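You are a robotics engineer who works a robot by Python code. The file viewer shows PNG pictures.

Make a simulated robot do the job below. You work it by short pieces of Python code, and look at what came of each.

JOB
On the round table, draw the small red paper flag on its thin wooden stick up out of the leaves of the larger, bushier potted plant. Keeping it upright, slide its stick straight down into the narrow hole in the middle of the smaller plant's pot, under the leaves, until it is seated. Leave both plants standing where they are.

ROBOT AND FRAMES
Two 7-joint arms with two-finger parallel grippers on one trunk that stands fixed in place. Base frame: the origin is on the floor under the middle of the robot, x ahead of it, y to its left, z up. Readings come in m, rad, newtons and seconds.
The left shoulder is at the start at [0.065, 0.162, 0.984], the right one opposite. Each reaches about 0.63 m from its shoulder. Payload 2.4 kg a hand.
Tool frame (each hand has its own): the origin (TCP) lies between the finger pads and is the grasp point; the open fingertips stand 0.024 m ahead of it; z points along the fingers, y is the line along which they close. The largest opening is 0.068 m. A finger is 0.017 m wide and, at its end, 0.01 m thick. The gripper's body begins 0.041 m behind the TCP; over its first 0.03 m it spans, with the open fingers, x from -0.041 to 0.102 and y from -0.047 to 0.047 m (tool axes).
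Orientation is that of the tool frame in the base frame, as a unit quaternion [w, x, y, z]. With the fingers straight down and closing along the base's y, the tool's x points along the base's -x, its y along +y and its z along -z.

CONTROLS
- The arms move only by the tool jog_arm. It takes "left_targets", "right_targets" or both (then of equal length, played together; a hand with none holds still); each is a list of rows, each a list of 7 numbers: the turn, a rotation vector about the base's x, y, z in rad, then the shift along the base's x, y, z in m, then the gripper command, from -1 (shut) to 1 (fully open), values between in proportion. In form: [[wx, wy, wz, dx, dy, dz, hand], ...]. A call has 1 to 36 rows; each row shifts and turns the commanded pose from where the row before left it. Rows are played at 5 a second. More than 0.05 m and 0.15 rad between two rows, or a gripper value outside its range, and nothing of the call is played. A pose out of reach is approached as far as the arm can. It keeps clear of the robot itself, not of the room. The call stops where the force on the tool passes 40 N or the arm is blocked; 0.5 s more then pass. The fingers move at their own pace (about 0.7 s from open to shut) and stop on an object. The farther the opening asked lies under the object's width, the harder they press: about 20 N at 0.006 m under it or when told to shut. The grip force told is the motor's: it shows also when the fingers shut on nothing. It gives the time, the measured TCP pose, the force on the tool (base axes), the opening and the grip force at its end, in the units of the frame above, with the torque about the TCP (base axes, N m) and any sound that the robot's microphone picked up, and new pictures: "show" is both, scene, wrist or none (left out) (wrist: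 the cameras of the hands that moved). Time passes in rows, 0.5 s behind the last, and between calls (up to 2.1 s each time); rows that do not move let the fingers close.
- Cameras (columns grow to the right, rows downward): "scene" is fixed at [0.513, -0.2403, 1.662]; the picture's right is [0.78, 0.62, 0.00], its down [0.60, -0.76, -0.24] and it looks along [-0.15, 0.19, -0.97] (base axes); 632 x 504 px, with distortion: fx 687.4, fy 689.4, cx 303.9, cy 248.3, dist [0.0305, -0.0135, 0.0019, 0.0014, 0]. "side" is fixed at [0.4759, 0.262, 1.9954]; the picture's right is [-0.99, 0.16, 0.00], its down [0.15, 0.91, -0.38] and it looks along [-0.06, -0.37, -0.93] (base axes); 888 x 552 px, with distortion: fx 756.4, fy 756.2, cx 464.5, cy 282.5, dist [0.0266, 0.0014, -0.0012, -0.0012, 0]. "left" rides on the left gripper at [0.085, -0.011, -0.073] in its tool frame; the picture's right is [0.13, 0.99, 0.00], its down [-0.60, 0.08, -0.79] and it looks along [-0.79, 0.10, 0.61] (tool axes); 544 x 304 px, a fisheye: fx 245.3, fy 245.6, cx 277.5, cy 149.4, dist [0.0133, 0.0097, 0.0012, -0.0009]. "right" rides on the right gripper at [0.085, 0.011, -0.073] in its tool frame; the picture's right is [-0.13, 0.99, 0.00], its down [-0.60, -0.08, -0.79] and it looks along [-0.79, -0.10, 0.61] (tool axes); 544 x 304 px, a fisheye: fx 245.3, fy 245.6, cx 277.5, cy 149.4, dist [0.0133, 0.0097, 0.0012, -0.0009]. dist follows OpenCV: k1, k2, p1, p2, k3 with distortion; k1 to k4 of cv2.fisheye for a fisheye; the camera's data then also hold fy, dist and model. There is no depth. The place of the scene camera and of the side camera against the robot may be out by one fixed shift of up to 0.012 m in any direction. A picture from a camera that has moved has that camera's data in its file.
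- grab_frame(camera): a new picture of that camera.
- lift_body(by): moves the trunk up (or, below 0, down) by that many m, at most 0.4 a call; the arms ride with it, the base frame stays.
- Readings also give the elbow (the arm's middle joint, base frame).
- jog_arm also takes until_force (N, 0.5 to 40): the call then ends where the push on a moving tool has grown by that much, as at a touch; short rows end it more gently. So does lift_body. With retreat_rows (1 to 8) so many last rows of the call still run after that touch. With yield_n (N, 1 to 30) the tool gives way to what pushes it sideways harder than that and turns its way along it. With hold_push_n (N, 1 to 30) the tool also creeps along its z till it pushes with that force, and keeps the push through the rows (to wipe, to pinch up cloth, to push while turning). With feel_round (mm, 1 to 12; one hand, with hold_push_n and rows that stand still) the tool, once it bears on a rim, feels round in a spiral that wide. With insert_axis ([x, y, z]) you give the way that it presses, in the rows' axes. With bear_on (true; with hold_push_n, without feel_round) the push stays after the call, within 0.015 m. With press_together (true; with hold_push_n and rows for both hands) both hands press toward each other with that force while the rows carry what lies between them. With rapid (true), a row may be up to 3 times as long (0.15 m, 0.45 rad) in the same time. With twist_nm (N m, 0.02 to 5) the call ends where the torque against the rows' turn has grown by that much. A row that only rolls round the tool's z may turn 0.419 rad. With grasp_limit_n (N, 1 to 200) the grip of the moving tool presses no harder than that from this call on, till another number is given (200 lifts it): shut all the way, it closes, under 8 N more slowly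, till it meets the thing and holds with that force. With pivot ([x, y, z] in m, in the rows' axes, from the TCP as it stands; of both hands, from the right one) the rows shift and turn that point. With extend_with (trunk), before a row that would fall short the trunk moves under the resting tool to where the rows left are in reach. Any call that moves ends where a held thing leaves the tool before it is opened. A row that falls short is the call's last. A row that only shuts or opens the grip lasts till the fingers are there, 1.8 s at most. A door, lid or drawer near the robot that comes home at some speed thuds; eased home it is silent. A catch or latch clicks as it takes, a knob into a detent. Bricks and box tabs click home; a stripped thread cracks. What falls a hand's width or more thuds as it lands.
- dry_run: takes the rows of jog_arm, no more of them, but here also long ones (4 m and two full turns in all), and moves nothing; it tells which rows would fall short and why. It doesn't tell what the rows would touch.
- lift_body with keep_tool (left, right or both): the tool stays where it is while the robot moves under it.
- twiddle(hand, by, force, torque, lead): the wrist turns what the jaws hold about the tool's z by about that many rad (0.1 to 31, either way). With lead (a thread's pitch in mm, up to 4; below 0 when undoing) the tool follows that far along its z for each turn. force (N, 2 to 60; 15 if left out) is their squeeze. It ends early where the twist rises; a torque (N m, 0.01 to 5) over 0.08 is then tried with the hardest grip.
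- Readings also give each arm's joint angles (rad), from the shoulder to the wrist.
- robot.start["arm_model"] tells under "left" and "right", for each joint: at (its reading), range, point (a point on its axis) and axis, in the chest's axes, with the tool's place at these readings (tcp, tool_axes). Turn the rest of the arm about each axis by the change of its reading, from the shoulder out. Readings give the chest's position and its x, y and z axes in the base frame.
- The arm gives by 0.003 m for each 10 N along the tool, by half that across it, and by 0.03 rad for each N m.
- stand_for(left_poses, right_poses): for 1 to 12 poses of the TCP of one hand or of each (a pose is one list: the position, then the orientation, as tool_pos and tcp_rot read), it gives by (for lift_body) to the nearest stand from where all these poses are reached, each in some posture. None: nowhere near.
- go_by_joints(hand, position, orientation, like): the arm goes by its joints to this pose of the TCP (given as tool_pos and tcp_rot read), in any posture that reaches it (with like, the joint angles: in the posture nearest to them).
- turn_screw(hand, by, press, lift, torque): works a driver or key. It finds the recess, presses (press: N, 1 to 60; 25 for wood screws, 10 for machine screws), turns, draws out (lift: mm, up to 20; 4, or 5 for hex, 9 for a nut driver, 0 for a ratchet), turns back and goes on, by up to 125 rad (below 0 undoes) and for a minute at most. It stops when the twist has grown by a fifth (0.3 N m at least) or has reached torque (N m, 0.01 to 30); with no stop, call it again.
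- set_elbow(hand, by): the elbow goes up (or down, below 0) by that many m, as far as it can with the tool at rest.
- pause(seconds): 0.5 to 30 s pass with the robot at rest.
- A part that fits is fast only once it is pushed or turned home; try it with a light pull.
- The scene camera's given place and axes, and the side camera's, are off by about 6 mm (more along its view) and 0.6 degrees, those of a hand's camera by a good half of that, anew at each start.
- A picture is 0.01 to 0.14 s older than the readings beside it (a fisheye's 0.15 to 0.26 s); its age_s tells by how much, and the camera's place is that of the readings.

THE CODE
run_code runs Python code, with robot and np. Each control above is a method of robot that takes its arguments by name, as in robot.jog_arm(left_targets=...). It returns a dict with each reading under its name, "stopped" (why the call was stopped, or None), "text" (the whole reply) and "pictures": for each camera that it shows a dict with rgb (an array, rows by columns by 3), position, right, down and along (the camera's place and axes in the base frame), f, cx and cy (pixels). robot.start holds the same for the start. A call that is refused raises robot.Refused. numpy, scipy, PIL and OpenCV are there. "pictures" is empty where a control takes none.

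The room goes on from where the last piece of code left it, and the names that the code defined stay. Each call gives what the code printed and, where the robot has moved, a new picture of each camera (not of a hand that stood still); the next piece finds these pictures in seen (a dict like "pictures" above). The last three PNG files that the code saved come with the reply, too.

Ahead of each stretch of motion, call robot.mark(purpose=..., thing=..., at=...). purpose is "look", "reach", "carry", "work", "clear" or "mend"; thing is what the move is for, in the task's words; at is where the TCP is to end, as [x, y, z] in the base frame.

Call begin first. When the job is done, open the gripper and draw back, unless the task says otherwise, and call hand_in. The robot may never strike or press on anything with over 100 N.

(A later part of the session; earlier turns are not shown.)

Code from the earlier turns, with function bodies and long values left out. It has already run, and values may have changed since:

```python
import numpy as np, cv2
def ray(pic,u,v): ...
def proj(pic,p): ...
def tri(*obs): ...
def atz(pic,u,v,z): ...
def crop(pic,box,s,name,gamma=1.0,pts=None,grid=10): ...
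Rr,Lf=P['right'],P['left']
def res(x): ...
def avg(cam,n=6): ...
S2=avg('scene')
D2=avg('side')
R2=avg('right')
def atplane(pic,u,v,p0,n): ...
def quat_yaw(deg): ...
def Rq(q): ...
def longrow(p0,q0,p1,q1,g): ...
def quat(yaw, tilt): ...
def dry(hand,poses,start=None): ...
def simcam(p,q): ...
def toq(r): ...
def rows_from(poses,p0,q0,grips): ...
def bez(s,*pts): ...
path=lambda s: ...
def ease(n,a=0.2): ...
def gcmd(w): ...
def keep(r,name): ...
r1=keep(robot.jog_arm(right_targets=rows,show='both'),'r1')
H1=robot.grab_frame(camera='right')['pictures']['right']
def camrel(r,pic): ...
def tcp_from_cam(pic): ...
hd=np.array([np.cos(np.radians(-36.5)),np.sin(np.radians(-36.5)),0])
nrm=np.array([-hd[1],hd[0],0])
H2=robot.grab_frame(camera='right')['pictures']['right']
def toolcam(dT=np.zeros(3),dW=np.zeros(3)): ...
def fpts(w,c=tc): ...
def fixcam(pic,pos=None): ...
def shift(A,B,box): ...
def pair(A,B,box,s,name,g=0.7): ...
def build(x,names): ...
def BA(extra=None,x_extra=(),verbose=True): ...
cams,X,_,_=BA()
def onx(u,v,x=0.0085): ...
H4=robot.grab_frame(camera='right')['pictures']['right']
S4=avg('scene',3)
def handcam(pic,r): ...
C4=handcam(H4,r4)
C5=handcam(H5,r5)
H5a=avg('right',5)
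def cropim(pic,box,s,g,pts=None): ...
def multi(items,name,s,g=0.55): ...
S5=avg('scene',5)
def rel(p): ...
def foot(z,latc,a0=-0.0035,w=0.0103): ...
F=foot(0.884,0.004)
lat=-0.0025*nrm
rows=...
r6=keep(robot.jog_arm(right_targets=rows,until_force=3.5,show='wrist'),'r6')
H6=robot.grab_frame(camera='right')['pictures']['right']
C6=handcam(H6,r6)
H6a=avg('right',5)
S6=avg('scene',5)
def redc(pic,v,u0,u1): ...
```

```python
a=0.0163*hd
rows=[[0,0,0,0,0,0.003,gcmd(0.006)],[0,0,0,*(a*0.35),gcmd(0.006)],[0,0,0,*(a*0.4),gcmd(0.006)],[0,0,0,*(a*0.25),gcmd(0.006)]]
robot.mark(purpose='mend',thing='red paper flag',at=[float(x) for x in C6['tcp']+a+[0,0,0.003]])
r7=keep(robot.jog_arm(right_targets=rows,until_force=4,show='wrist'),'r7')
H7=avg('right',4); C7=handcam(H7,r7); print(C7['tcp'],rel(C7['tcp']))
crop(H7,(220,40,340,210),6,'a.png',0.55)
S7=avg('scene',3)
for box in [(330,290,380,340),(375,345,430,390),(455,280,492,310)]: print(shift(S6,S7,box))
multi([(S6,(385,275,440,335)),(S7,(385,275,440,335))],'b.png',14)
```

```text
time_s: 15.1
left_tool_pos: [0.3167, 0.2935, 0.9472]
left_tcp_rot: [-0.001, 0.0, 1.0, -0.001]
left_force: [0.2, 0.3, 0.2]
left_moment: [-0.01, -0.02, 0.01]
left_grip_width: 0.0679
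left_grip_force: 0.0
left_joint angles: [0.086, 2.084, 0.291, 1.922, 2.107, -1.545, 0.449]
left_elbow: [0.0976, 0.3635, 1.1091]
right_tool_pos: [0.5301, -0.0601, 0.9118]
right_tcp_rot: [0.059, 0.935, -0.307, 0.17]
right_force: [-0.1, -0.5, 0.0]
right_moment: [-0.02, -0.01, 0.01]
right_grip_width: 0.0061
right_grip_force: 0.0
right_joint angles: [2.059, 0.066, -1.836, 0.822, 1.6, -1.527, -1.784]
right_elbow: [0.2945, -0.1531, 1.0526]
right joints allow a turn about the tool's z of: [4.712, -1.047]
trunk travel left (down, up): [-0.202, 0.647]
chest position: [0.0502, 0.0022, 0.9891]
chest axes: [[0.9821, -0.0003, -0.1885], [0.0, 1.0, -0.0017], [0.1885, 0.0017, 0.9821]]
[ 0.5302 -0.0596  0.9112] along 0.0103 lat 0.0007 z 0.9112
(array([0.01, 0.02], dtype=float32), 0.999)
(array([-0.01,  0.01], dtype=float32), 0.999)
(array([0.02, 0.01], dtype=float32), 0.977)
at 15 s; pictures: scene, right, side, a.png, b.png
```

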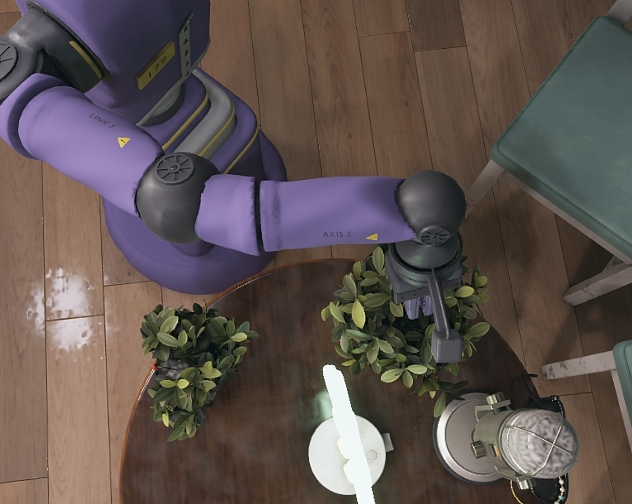

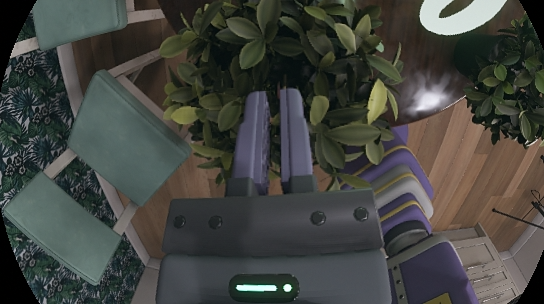

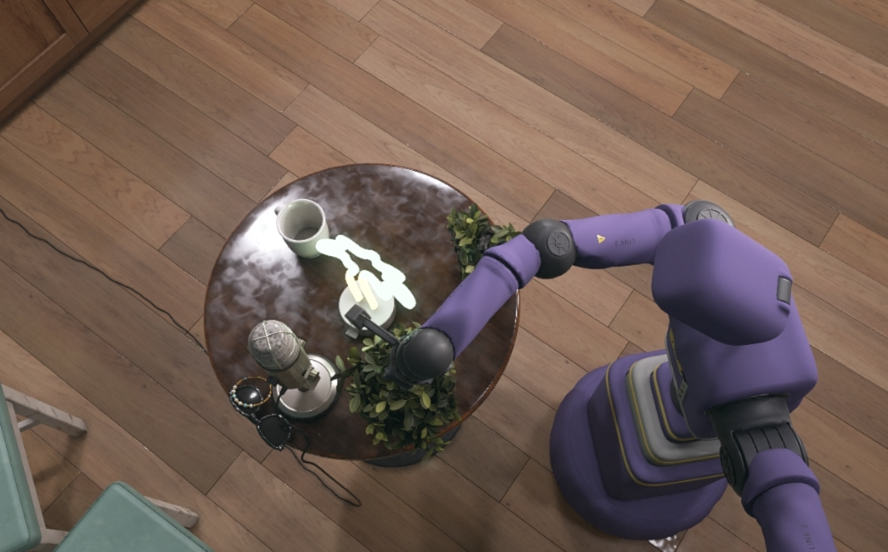

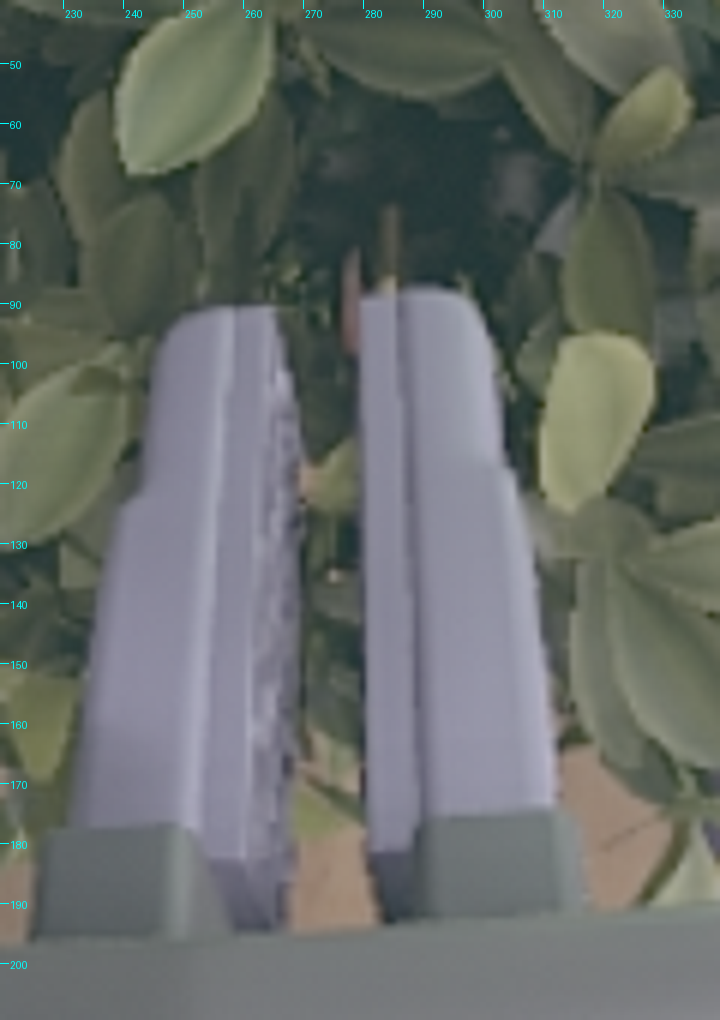

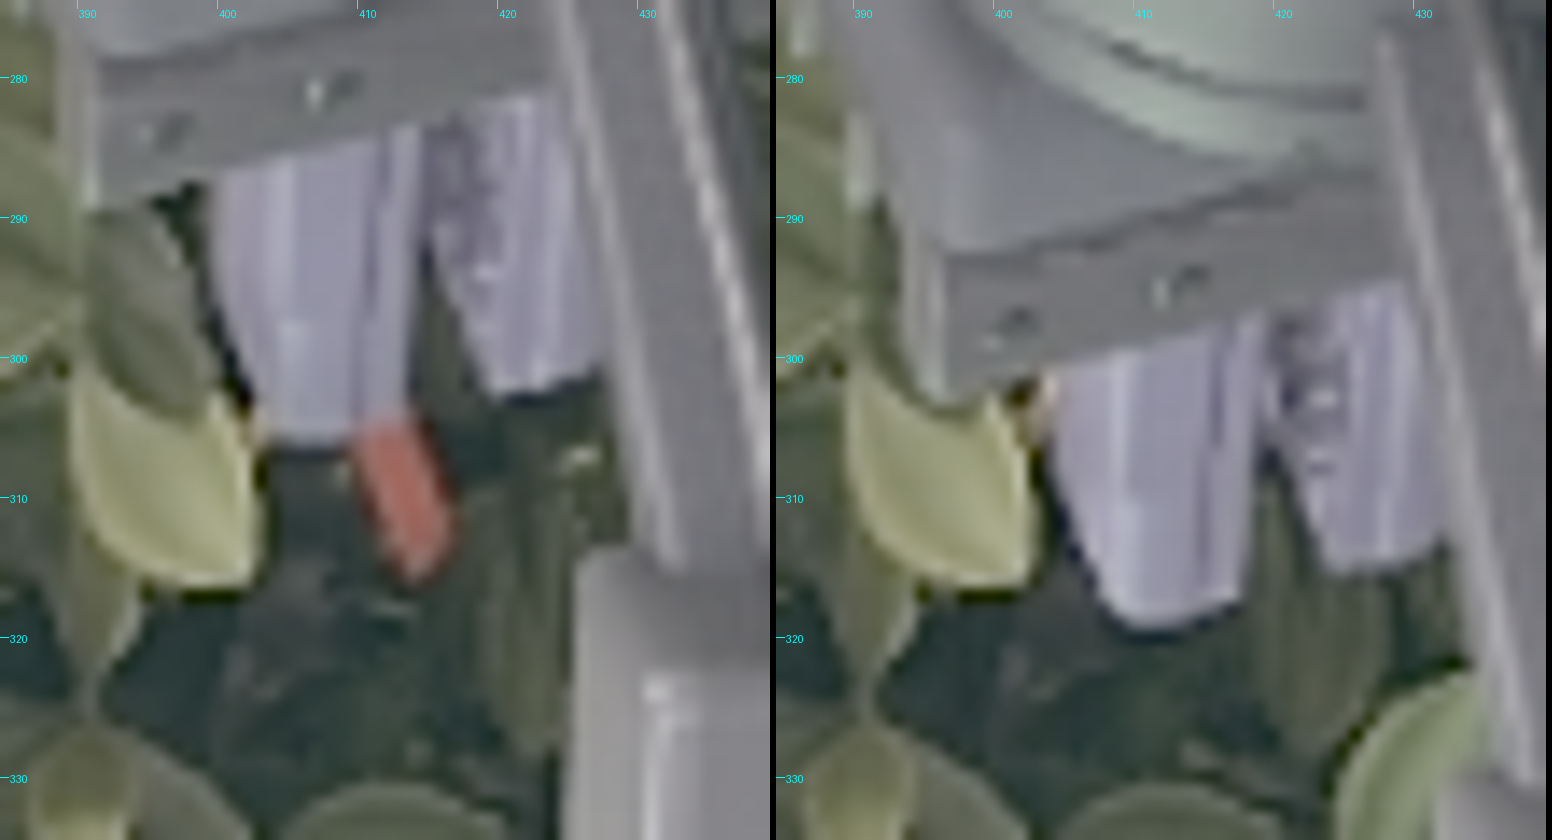

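```python
for nm,obs in [('far bottom',[(C6,275,60.5),(C7,278.3,81)]),('stick end',[(C6,282.7,61.5),(C7,284.7,73.5)]),('Rtip',[(C6,317,71.3),(C7,318.5,95)])]:
    p,e=tri(*obs); print(nm,np.round(e,4),rel(p),'lat to tcp',(p-C7['tcp'])@nrm)
for uv,z in [((278.2,84),0.862),((278.2,92),0.875),((276.3,95),0.875)]:
    q=atz(C7,*uv,z)-C7['tcp']; print(q@hd,q@nrm)
for uv in [(279.3,89),(265.3,90.5)]: print(onx(*uv))
```

```text
far bottom [0.0001 0.0001] along 0.0168 lat 0.0005 z 0.8415 lat to tcp -0.0002065335841994368
stick end [0.0003 0.0003] along -0.0080 lat 0.0000 z 0.7233 lat to tcp -0.0006193923260889532
Rtip [0.0001 0.0001] along 0.0133 lat -0.0246 z 0.8685 lat to tcp -0.025217392447227552
0.01036985255624874 -0.0013946119407357088
0.009412546853926007 -0.0017251471962345716
0.007711541129877402 -0.0004165175771220881
[0.0085 0.0037 0.024 ]
[ 0.0085 -0.0034  0.024 ]
at 15 s; pictures: none, as the robot has not moved
```

```python
rows=[[0,0,0,0,0,-dz,gcmd(0.006)] for dz in (0.003,0.003,0.003,0.003,0.004,0.004,0.004,0.004)]
robot.mark(purpose='reach',thing='red paper flag',at=[float(x) for x in C7['tcp']+[0,0,-0.028]])
r8=keep(robot.jog_arm(right_targets=rows,until_force=3.5,show='wrist'),'r8')
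H8=avg('right',4); C8=handcam(H8,r8); print(C8['tcp'],rel(C8['tcp']))
crop(H8,(220,40,340,210),6,'a.png',0.55)
S8=avg('scene',3)
for box in [(330,290,380,340),(375,345,430,390),(455,280,492,310)]: print(shift(S7,S8,box))
multi([(S7,(385,275,440,335)),(S8,(385,275,440,335))],'b.png',14)
```

```text
time_s: 16.5
left_tool_pos: [0.3168, 0.2934, 0.9472]
left_tcp_rot: [-0.001, 0.0, 1.0, -0.001]
left_force: [-0.5, 0.2, -0.5]
left_moment: [0.03, -0.02, 0.0]
left_grip_width: 0.0679
left_grip_force: 0.0
left_joint angles: [0.086, 2.084, 0.291, 1.922, 2.107, -1.545, 0.449]
left_elbow: [0.0976, 0.3635, 1.1091]
right_tool_pos: [0.5299, -0.0597, 0.9025]
right_tcp_rot: [0.059, 0.935, -0.307, 0.17]
right_force: [0.3, 0.6, 0.7]
right_moment: [-0.05, -0.03, -0.04]
right_grip_width: 0.0061
right_grip_force: 0.1
right_joint angles: [2.044, 0.077, -1.836, 0.843, 1.588, -1.513, -1.768]
right_elbow: [0.298, -0.1535, 1.0489]
right joints allow a turn about the tool's z of: [4.712, -1.222]
trunk travel left (down, up): [-0.202, 0.647]
chest position: [0.0509, 0.0018, 0.989]
chest axes: [[0.9821, -0.0003, -0.1885], [0.0, 1.0, -0.0017], [0.1885, 0.0017, 0.9821]]
stopped in row 5 (right hand): the force on the tool changed by as much as was asked; the commanded pose now lies on the row's line, as far along as the tool got
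[ 0.5304 -0.0595  0.9029] along 0.0103 lat 0.0008 z 0.9029
(array([-0.,  0.], dtype=float32), 0.999)
(array([0.02, 0.01], dtype=float32), 0.999)
(array([-0.02,  0.02], dtype=float32), 0.99)
at 17 s; pictures: scene, right, side, a.png, b.png
```

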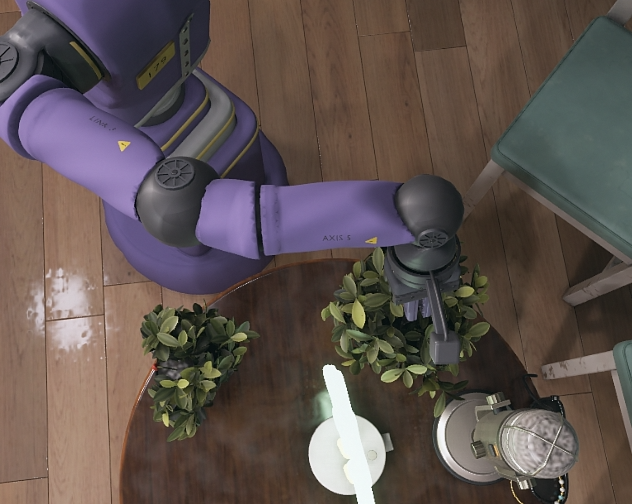

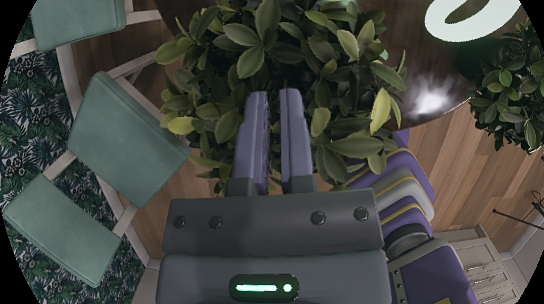

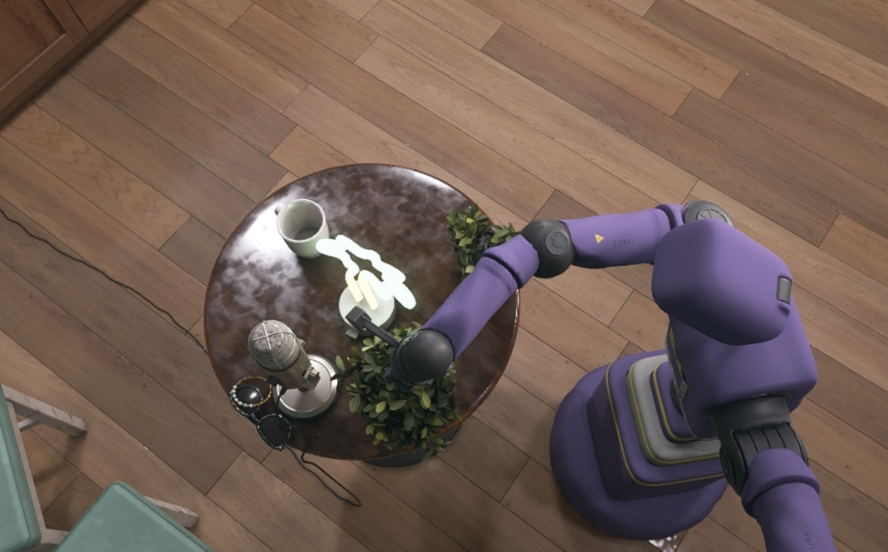

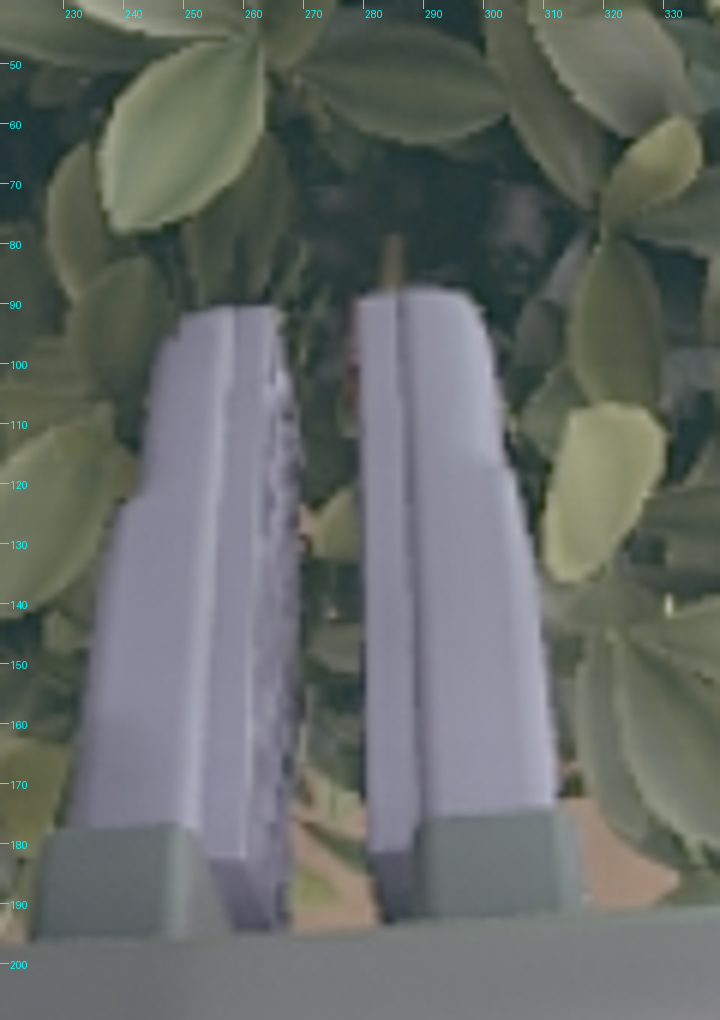

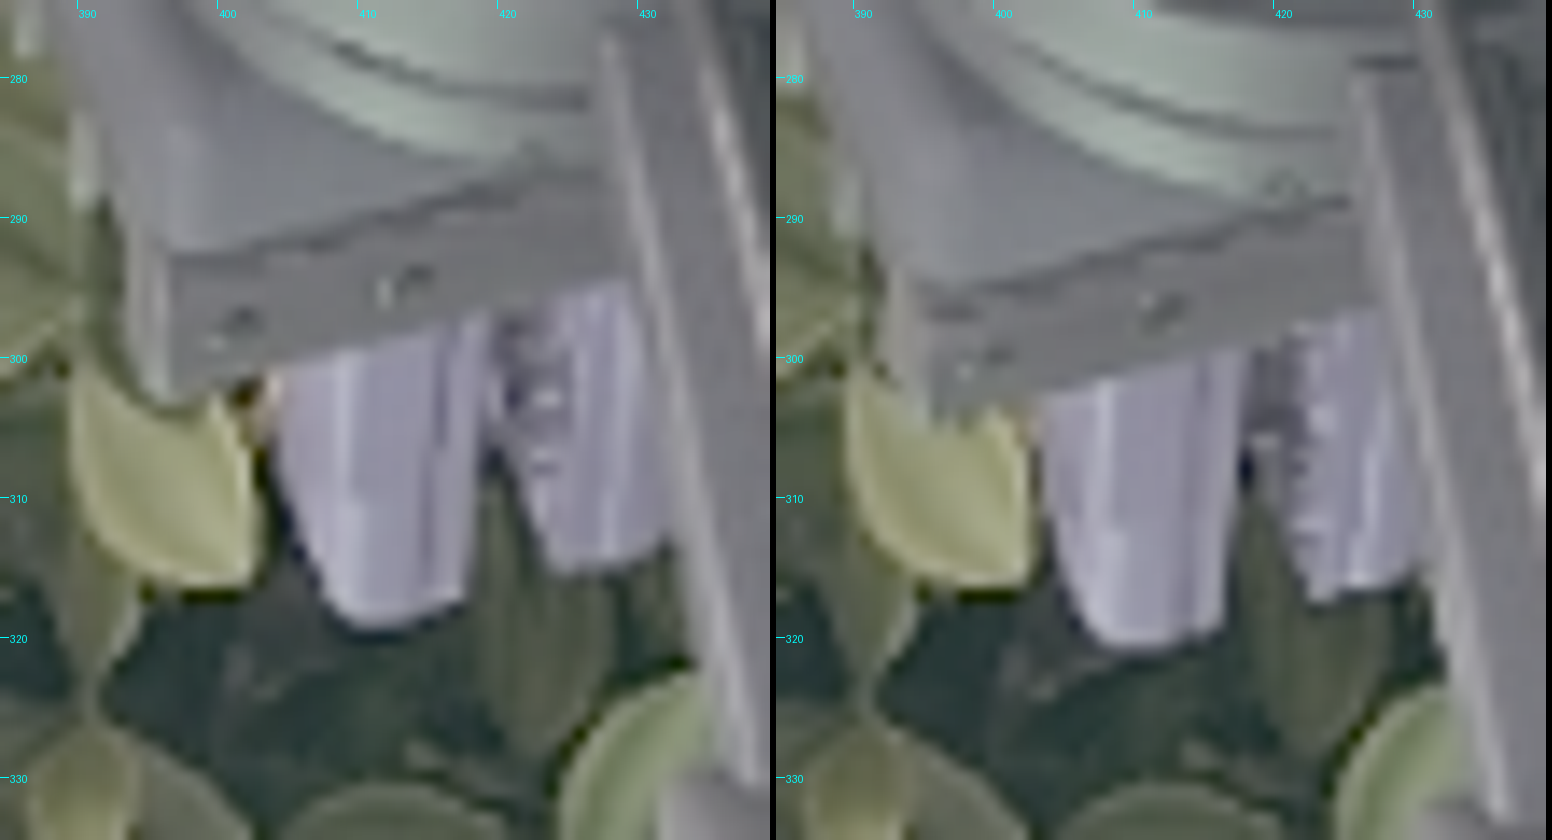

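```python
l=-0.0016*nrm
rows=[[0,0,0,l[0]*0.3,l[1]*0.3,0.0015,gcmd(0.006)],[0,0,0,l[0]*0.7,l[1]*0.7,0,gcmd(0.006)]]+[[0,0,0,0,0,-dz,gcmd(0.006)] for dz in (0.002,0.002,0.003,0.003,0.004,0.004,0.003)]
robot.mark(purpose='reach',thing='red paper flag',at=[float(x) for x in C8['tcp']+l+[0,0,-0.0195]])
r9=keep(robot.jog_arm(right_targets=rows,until_force=4,show='wrist'),'r9')
H9=avg('right',4); C9=handcam(H9,r9); print(C9['tcp'],rel(C9['tcp']))
crop(H9,(220,40,340,210),6,'a.png',0.55)
S9=avg('scene',3)
for box in [(330,290,380,340),(375,345,430,390),(455,280,492,310)]: print(shift(S8,S9,box))
multi([(S8,(385,275,440,335)),(S9,(385,275,440,335))],'b.png',14)
```

```text
time_s: 18.2
left_tool_pos: [0.3166, 0.2935, 0.9472]
left_tcp_rot: [-0.001, 0.0, 1.0, -0.001]
left_force: [0.0, -0.7, 0.3]
left_moment: [-0.04, -0.02, -0.02]
left_grip_width: 0.0679
left_grip_force: 0.0
left_joint angles: [0.084, 2.084, 0.291, 1.922, 2.107, -1.545, 0.449]
left_elbow: [0.0976, 0.3635, 1.1091]
right_tool_pos: [0.528, -0.0615, 0.9029]
right_tcp_rot: [0.058, 0.935, -0.308, 0.169]
right_force: [0.2, 0.3, 2.0]
right_moment: [0.06, 0.09, -0.03]
right_grip_width: 0.0061
right_grip_force: 0.1
right_joint angles: [2.046, 0.089, -1.833, 0.867, 1.585, -1.515, -1.756]
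right_elbow: [0.2959, -0.1591, 1.0491]
right joints allow a turn about the tool's z of: [4.712, -1.222]
trunk travel left (down, up): [-0.202, 0.647]
chest position: [0.0506, 0.0019, 0.989]
chest axes: [[0.9821, -0.0003, -0.1883], [0.0, 1.0, -0.0018], [0.1883, 0.0017, 0.9821]]
stopped in row 5 (right hand): the force on the tool changed by as much as was asked; the commanded pose now lies on the row's line, as far along as the tool got
[ 0.5284 -0.061   0.903 ] along 0.0096 lat -0.0015 z 0.9030
(array([-0.17, -0.23], dtype=float32), 0.985)
(array([-0.06, -0.26], dtype=float32), 0.977)
(array([-0.14, -0.39], dtype=float32), 0.958)
at 18 s; pictures: scene, side, a.png, b.png
```

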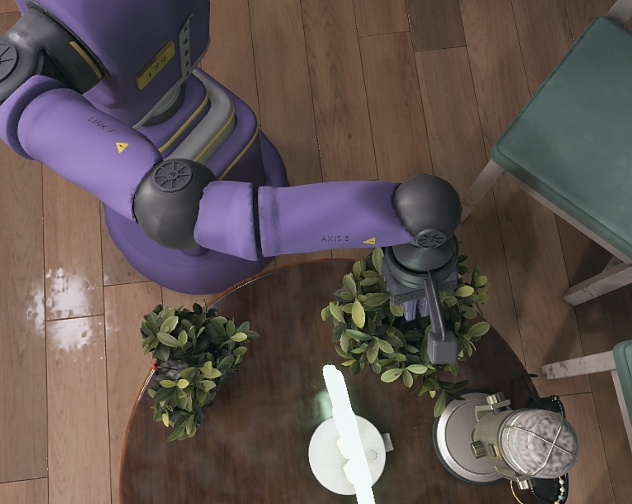

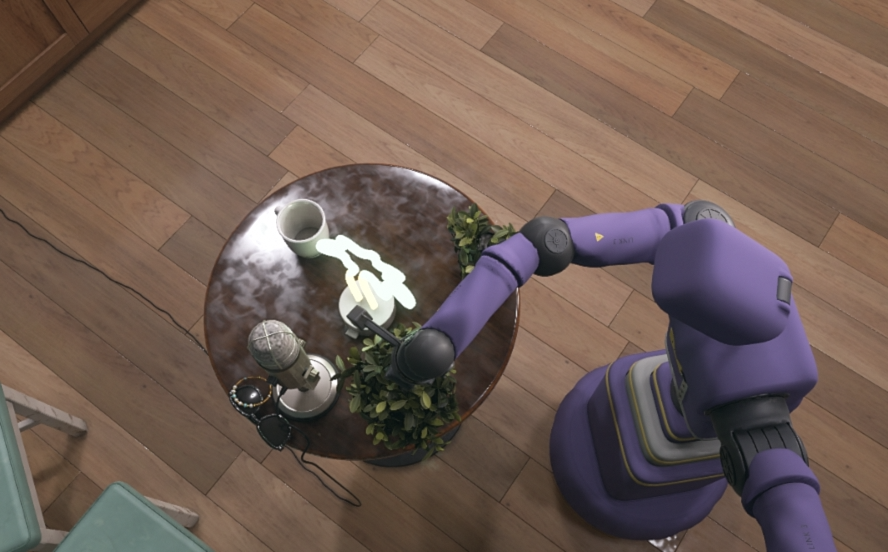

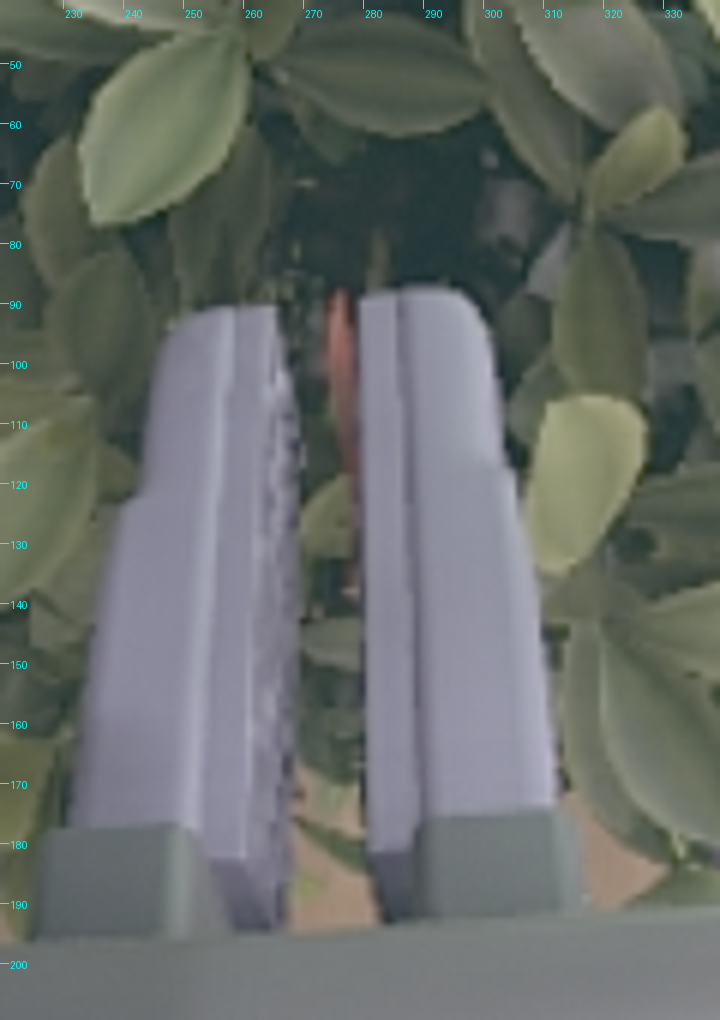

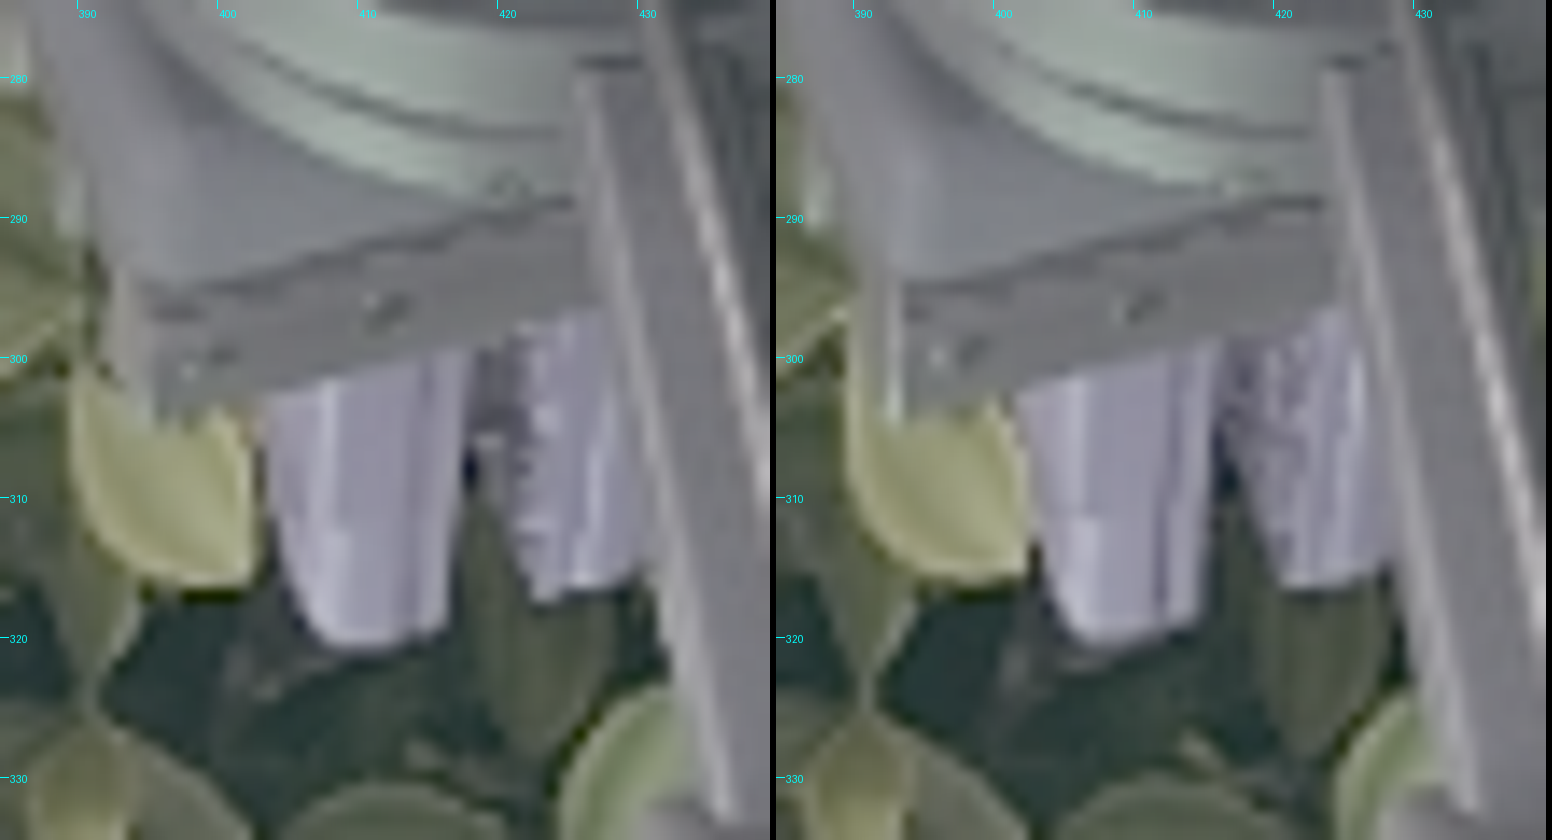

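```python
Fs=[];Ms=[];FL=[];ML=[]
for i in range(10):
    r=robot.pause(seconds=0.5); Fs.append(r['right_force']);Ms.append(r['right_moment']);FL.append(r['left_force']);ML.append(r['left_moment'])
Fs,Ms=np.array(Fs),np.array(Ms); print(np.c_[Fs,Ms]); F,M=Fs.mean(0),Ms.mean(0); print(F,M,np.mean(FL,0),np.mean(ML,0),np.std(ML,0))
r0=np.cross(F,M)/(F@F); print('line of action through',r0,'along',r0@hd,'lat',r0@nrm,'F along',F@hd,'lat',F@nrm)
print(r['right_tool_pos'],r['time_s'])
```

```text
[[ 0.4   0.1   1.7   0.06  0.07 -0.03]
 [-0.2   0.9   1.6   0.11  0.07 -0.02]
 [-0.7   0.8   1.6   0.09  0.04 -0.02]
 [ 0.3   0.2   1.2   0.09  0.05 -0.02]
 [ 0.8   0.1   1.8   0.07  0.04 -0.02]
 [ 0.1  -0.4   2.4   0.09  0.07 -0.01]
 [ 0.3   0.5   1.5   0.06  0.07 -0.03]
 [ 0.    0.9   2.1   0.07  0.04 -0.06]
 [ 0.6   0.4   1.9   0.03  0.08 -0.03]
 [ 0.2  -0.1   2.1   0.04  0.08 -0.03]]
[0.18 0.34 1.79] [ 0.071  0.061 -0.027] [ 0.03 -0.12 -0.15] [ 0.002 -0.001 -0.011] [0.0125 0.0212 0.0151]
line of action through [-0.0353  0.0394 -0.0039] along -0.05180018594406476 lat 0.010638029739770767 F along -0.05754551258435689 lat 0.3803794342250953
[0.528, -0.0616, 0.9029] 23.3
at 23 s; pictures: scene, side
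```

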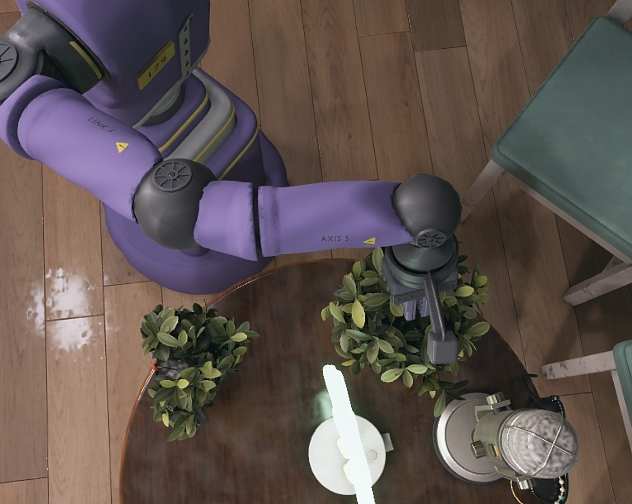

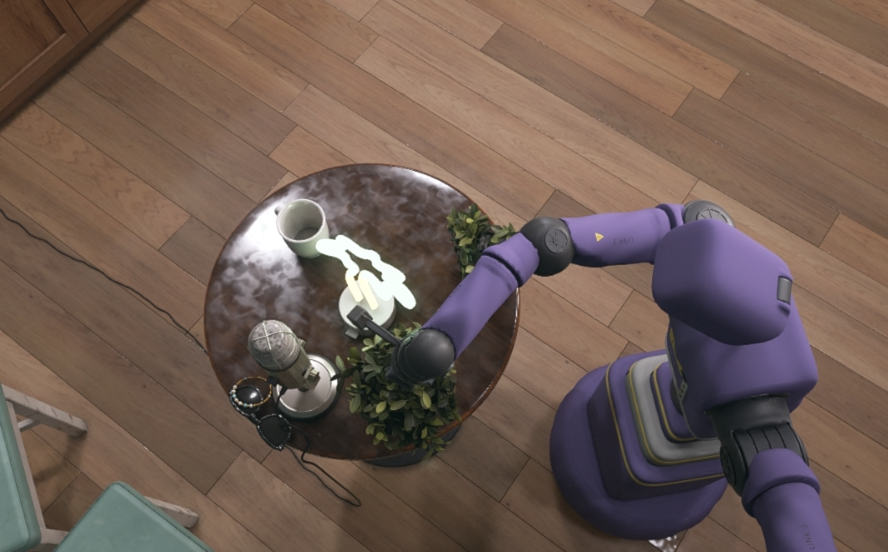

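```python
print('y2 in H2',proj(cams['H2'],X['y2tip']),'g in H2',proj(cams['H2'],X['gtip']),'h',proj(cams['H2'],X['htip']),'e',proj(cams['H2'],X['etip']),'f',proj(cams['H2'],X['ftip']))
for nm,obs in [('base H1-H2',[(cams['H1'],255.5,132),(cams['H2'],256,162)]),('base S-H2',[(cams['S'],421.5,254),(cams['H2'],256,162)]),('base S-H1',[(cams['S'],421.5,254),(cams['H1'],255.5,132)]),
               ('base S-D',[(cams['S'],421.5,254),(cams['D'],421,392)]),
               ('upright',[(cams['S'],418.5,241.5),(cams['H1'],259,135)]),('g',[(cams['S'],410,262.5),(cams['H2'],274,144.5)]),('g',[(cams['H1'],263,114),(cams['H2'],274,144.5)])]:
    p,e=tri(*obs); print(nm,np.round(e,4),rel(p))
multi([(H2,(205,110,345,200)),],'a.png',9,0.6)
multi([(H1,(225,100,305,165)),(S2,(395,222,460,285))],'b.png',11,0.6)
multi([(R2,(375,105,440,170)),(Lf,(10,140,95,205))],'c.png',10,0.6)
for k in ('y2tip','dtip','etip','ftip','top','ktip','htip','Rtip'):
    print(k,proj(cams['H0'],X[k]).round(1),proj(Lf,X[k]).round(1))
```

```text
y2 in H2 [229.4946 186.4466] g in H2 [272.5913 145.2634] h [236.2402 129.8547] e [308.2814 156.0075] f [313.2827 179.0419]
base H1-H2 [0.0007 0.0007] along -0.0389 lat 0.0187 z 0.8993
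base S-H2 [0.0011 0.0011] along -0.0391 lat 0.0197 z 0.8983
base S-H1 [0.0003 0.0003] along -0.0398 lat 0.0211 z 0.8967
base S-D [0. 0.] along -0.0389 lat 0.0206 z 0.8994
upright [0.0046 0.0046] along -0.0501 lat 0.0231 z 0.8941
g [0.0009 0.0009] along -0.0353 lat 0.0075 z 0.8843
g [0.0004 0.0004] along -0.0353 lat 0.0069 z 0.8844
y2tip [434.3 144.9] [ 62.8 182.2]
dtip [396.2 155.7] [ 28.4 183.3]
etip [405.6 145.4] [ 30.  175.4]
ftip [416.2 126. ] [ 30.6 157.9]
top [391.  143.6] [ 48.4 169.9]
ktip [393.6 133.8] [ 15.1 161.6]
htip [410.3 154.1] [ 56.8 185.4]
Rtip [376.9 155.8] [ 34.8 178.8]
at 23 s; pictures: a.png, b.png, c.png
```

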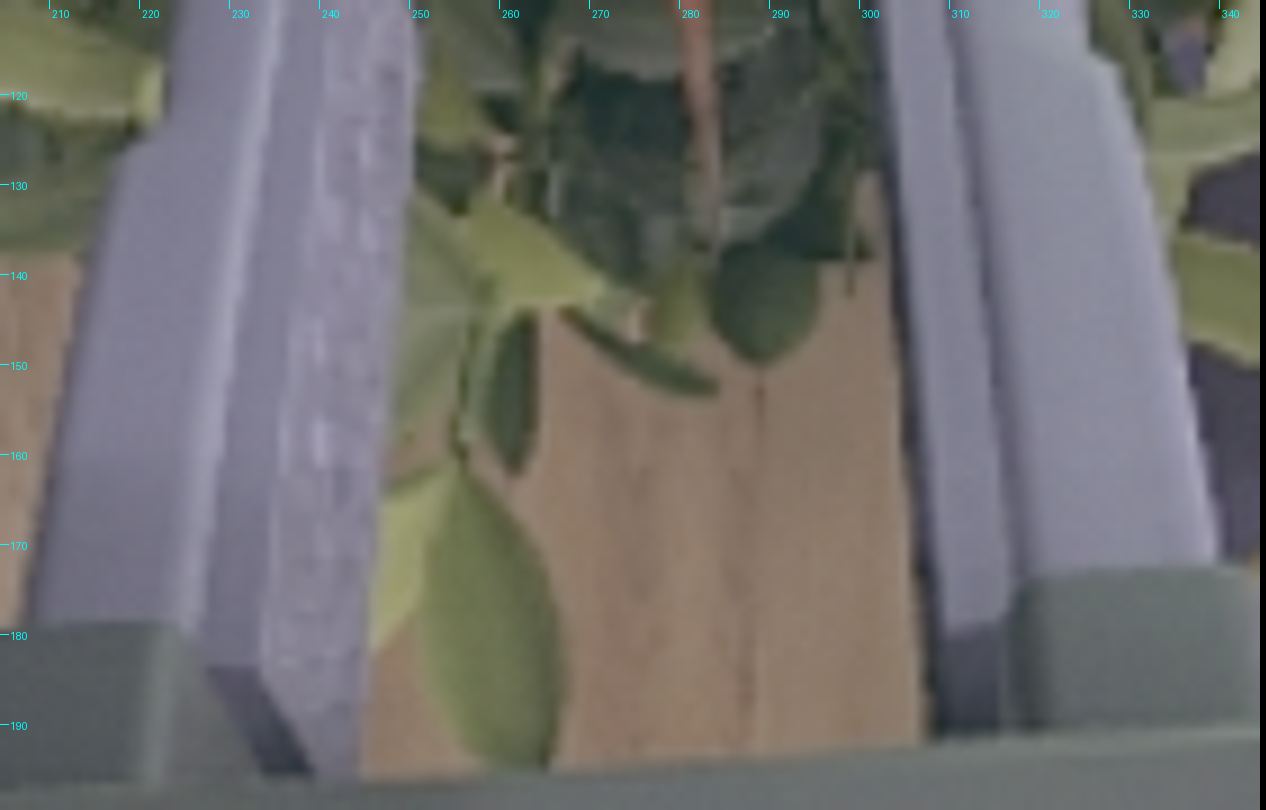

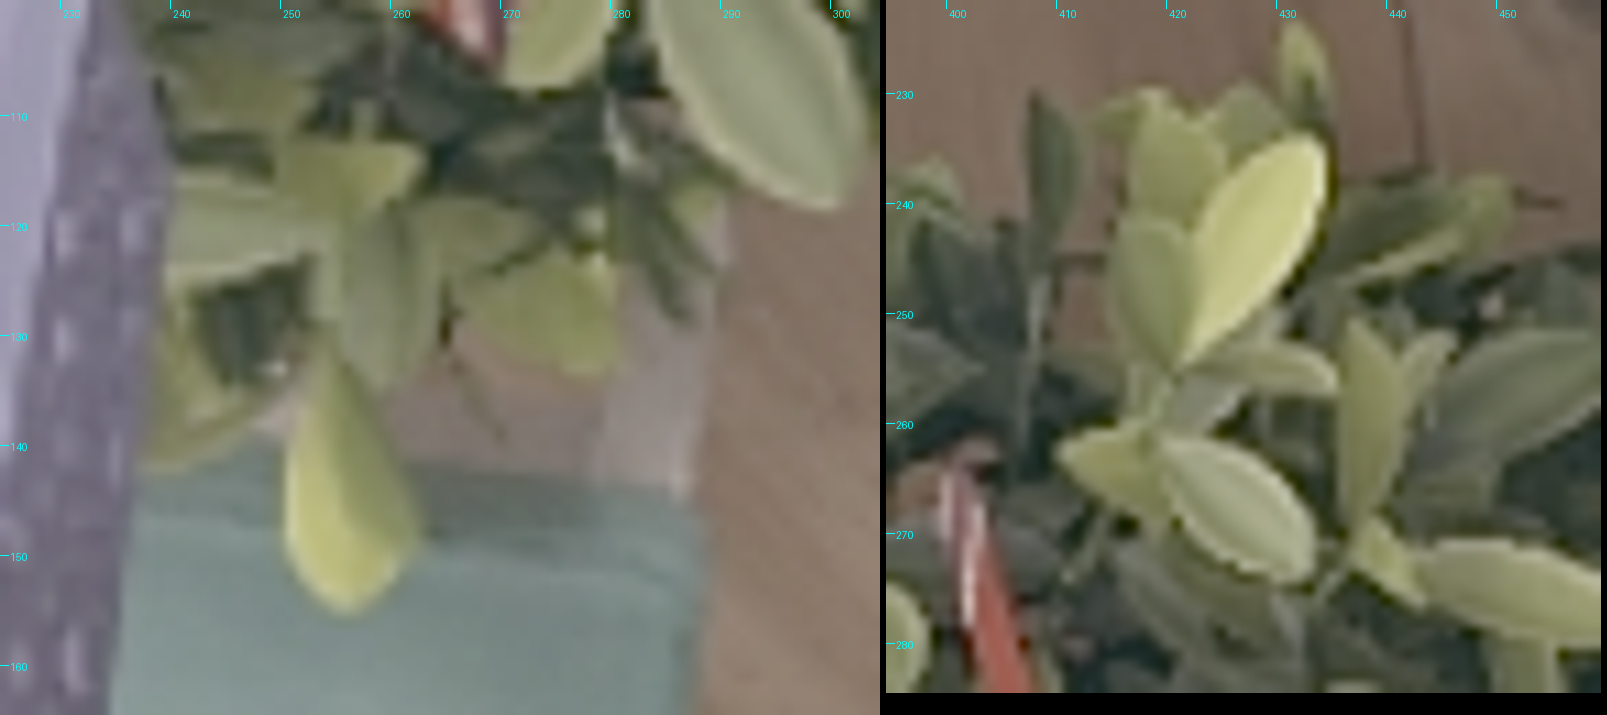

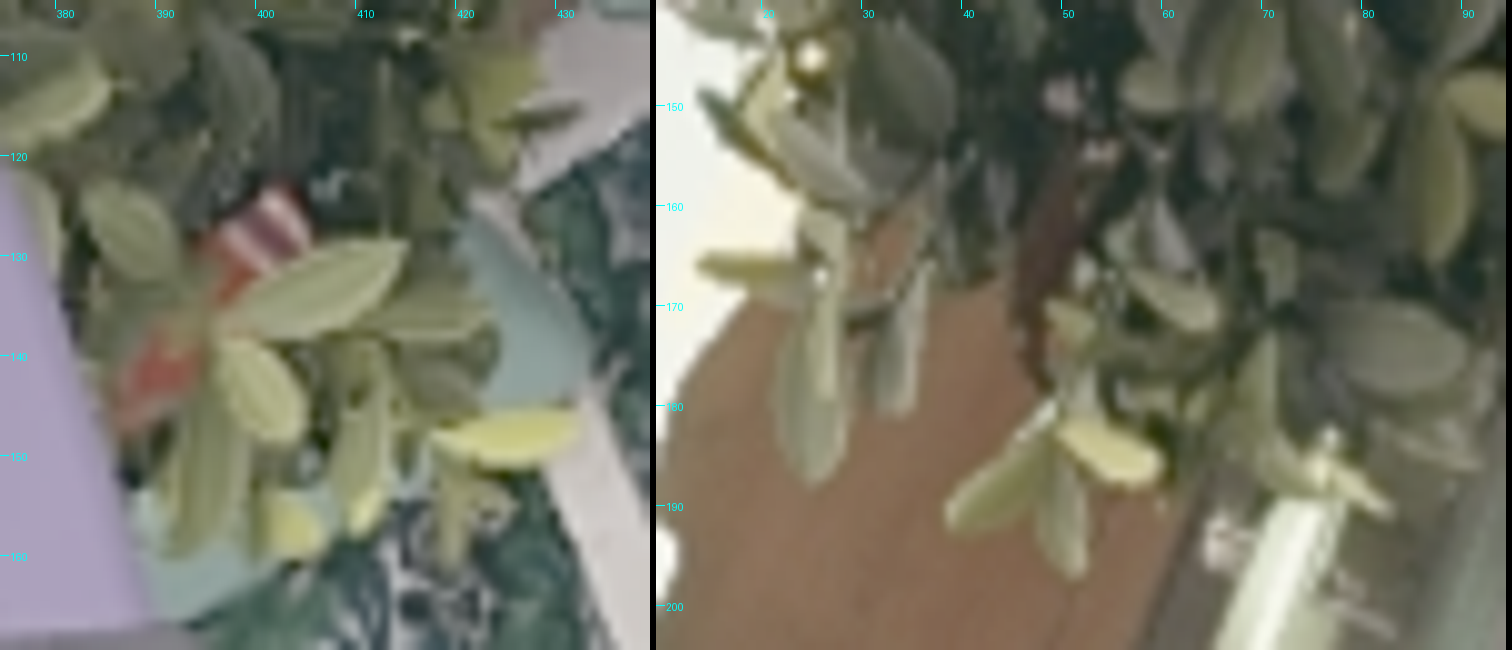

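```python
for nm,obs in [('tall S-H2',[(cams['S'],418.5,241.5),(cams['H2'],261,198)]),('tall S-H1',[(cams['S'],418.5,241.5),(cams['H1'],257,154.5)]),
   ('tall S-L',[(cams['S'],418.5,241.5),(Lf,39,191.5)]),('tall S-L2',[(cams['S'],418.5,241.5),(Lf,51,197)]),('tall S-H0',[(cams['S'],418.5,241.5),(cams['H0'],420,161)]),
   ('tall S-D',[(cams['S'],418.5,241.5),(cams['D'],428,385.5)]),
   ('h S-L',[(cams['S'],433,273.5),(Lf,51,197)]),('other S-L',[(cams['S'],435.5,256),(Lf,51,197)]),('other S-H0',[(cams['S'],435.5,256),(cams['H0'],420,161)]),('other L-H0',[(Lf,51,197),(cams['H0'],420,161)]),
   ('d L',[(cams['S'],397,283.5),(Lf,25,188)]),('g L',[(cams['S'],410,262.5),(Lf,48.5,170)])]:
    p,e=tri(*obs); print(nm,np.round(e,4),rel(p))
C0=cams['H0']
def tp(C,xyz): return C['tcp']+C['R']@np.array(xyz)
box=[(x,y,z) for x in (-0.041,-0.017,0.017) for y in (-0.02,0.02) for z in (-0.041,-0.071)]
crop(S2,(50,170,180,300),9,'a.png',0.5)
crop(r1['pictures']['side'],(400,270,500,370),11,'b.png',0.5)
```

```text
tall S-H2 [0.0009 0.0009] along -0.0488 lat 0.0152 z 0.9229
tall S-H1 [0.0004 0.0004] along -0.0463 lat 0.0139 z 0.9330
tall S-L [0.0016 0.0016] along -0.0483 lat 0.0135 z 0.9272
tall S-L2 [0.0079 0.0079] along -0.0472 lat 0.0237 z 0.9242
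tall S-H0 [0.0068 0.0068] along -0.0409 lat 0.0101 z 0.9324
tall S-D [0.0008 0.0008] along -0.0479 lat 0.0139 z 0.9302
h S-L [0.0015 0.0015] along -0.0114 lat 0.0239 z 0.9169
other S-L [0.0006 0.0006] along -0.0290 lat 0.0290 z 0.9217
other S-H0 [0.0019 0.0019] along -0.0278 lat 0.0294 z 0.9183
other L-H0 [0.0013 0.0013] along -0.0266 lat 0.0274 z 0.9198
d L [0.0003 0.0003] along -0.0100 lat -0.0200 z 0.9227
g L [0.0001 0.0001] along -0.0350 lat 0.0080 z 0.8870
Traceback (most recent call last):
  File "code37", line 12, in <module>
    crop(r1['pictures']['side'],(400,270,500,370),11,'b.png',0.5)
         ~~~~~~~~~~~~~~^^^^^^^^
KeyError: 'side'
at 23 s; pictures: a.png
```

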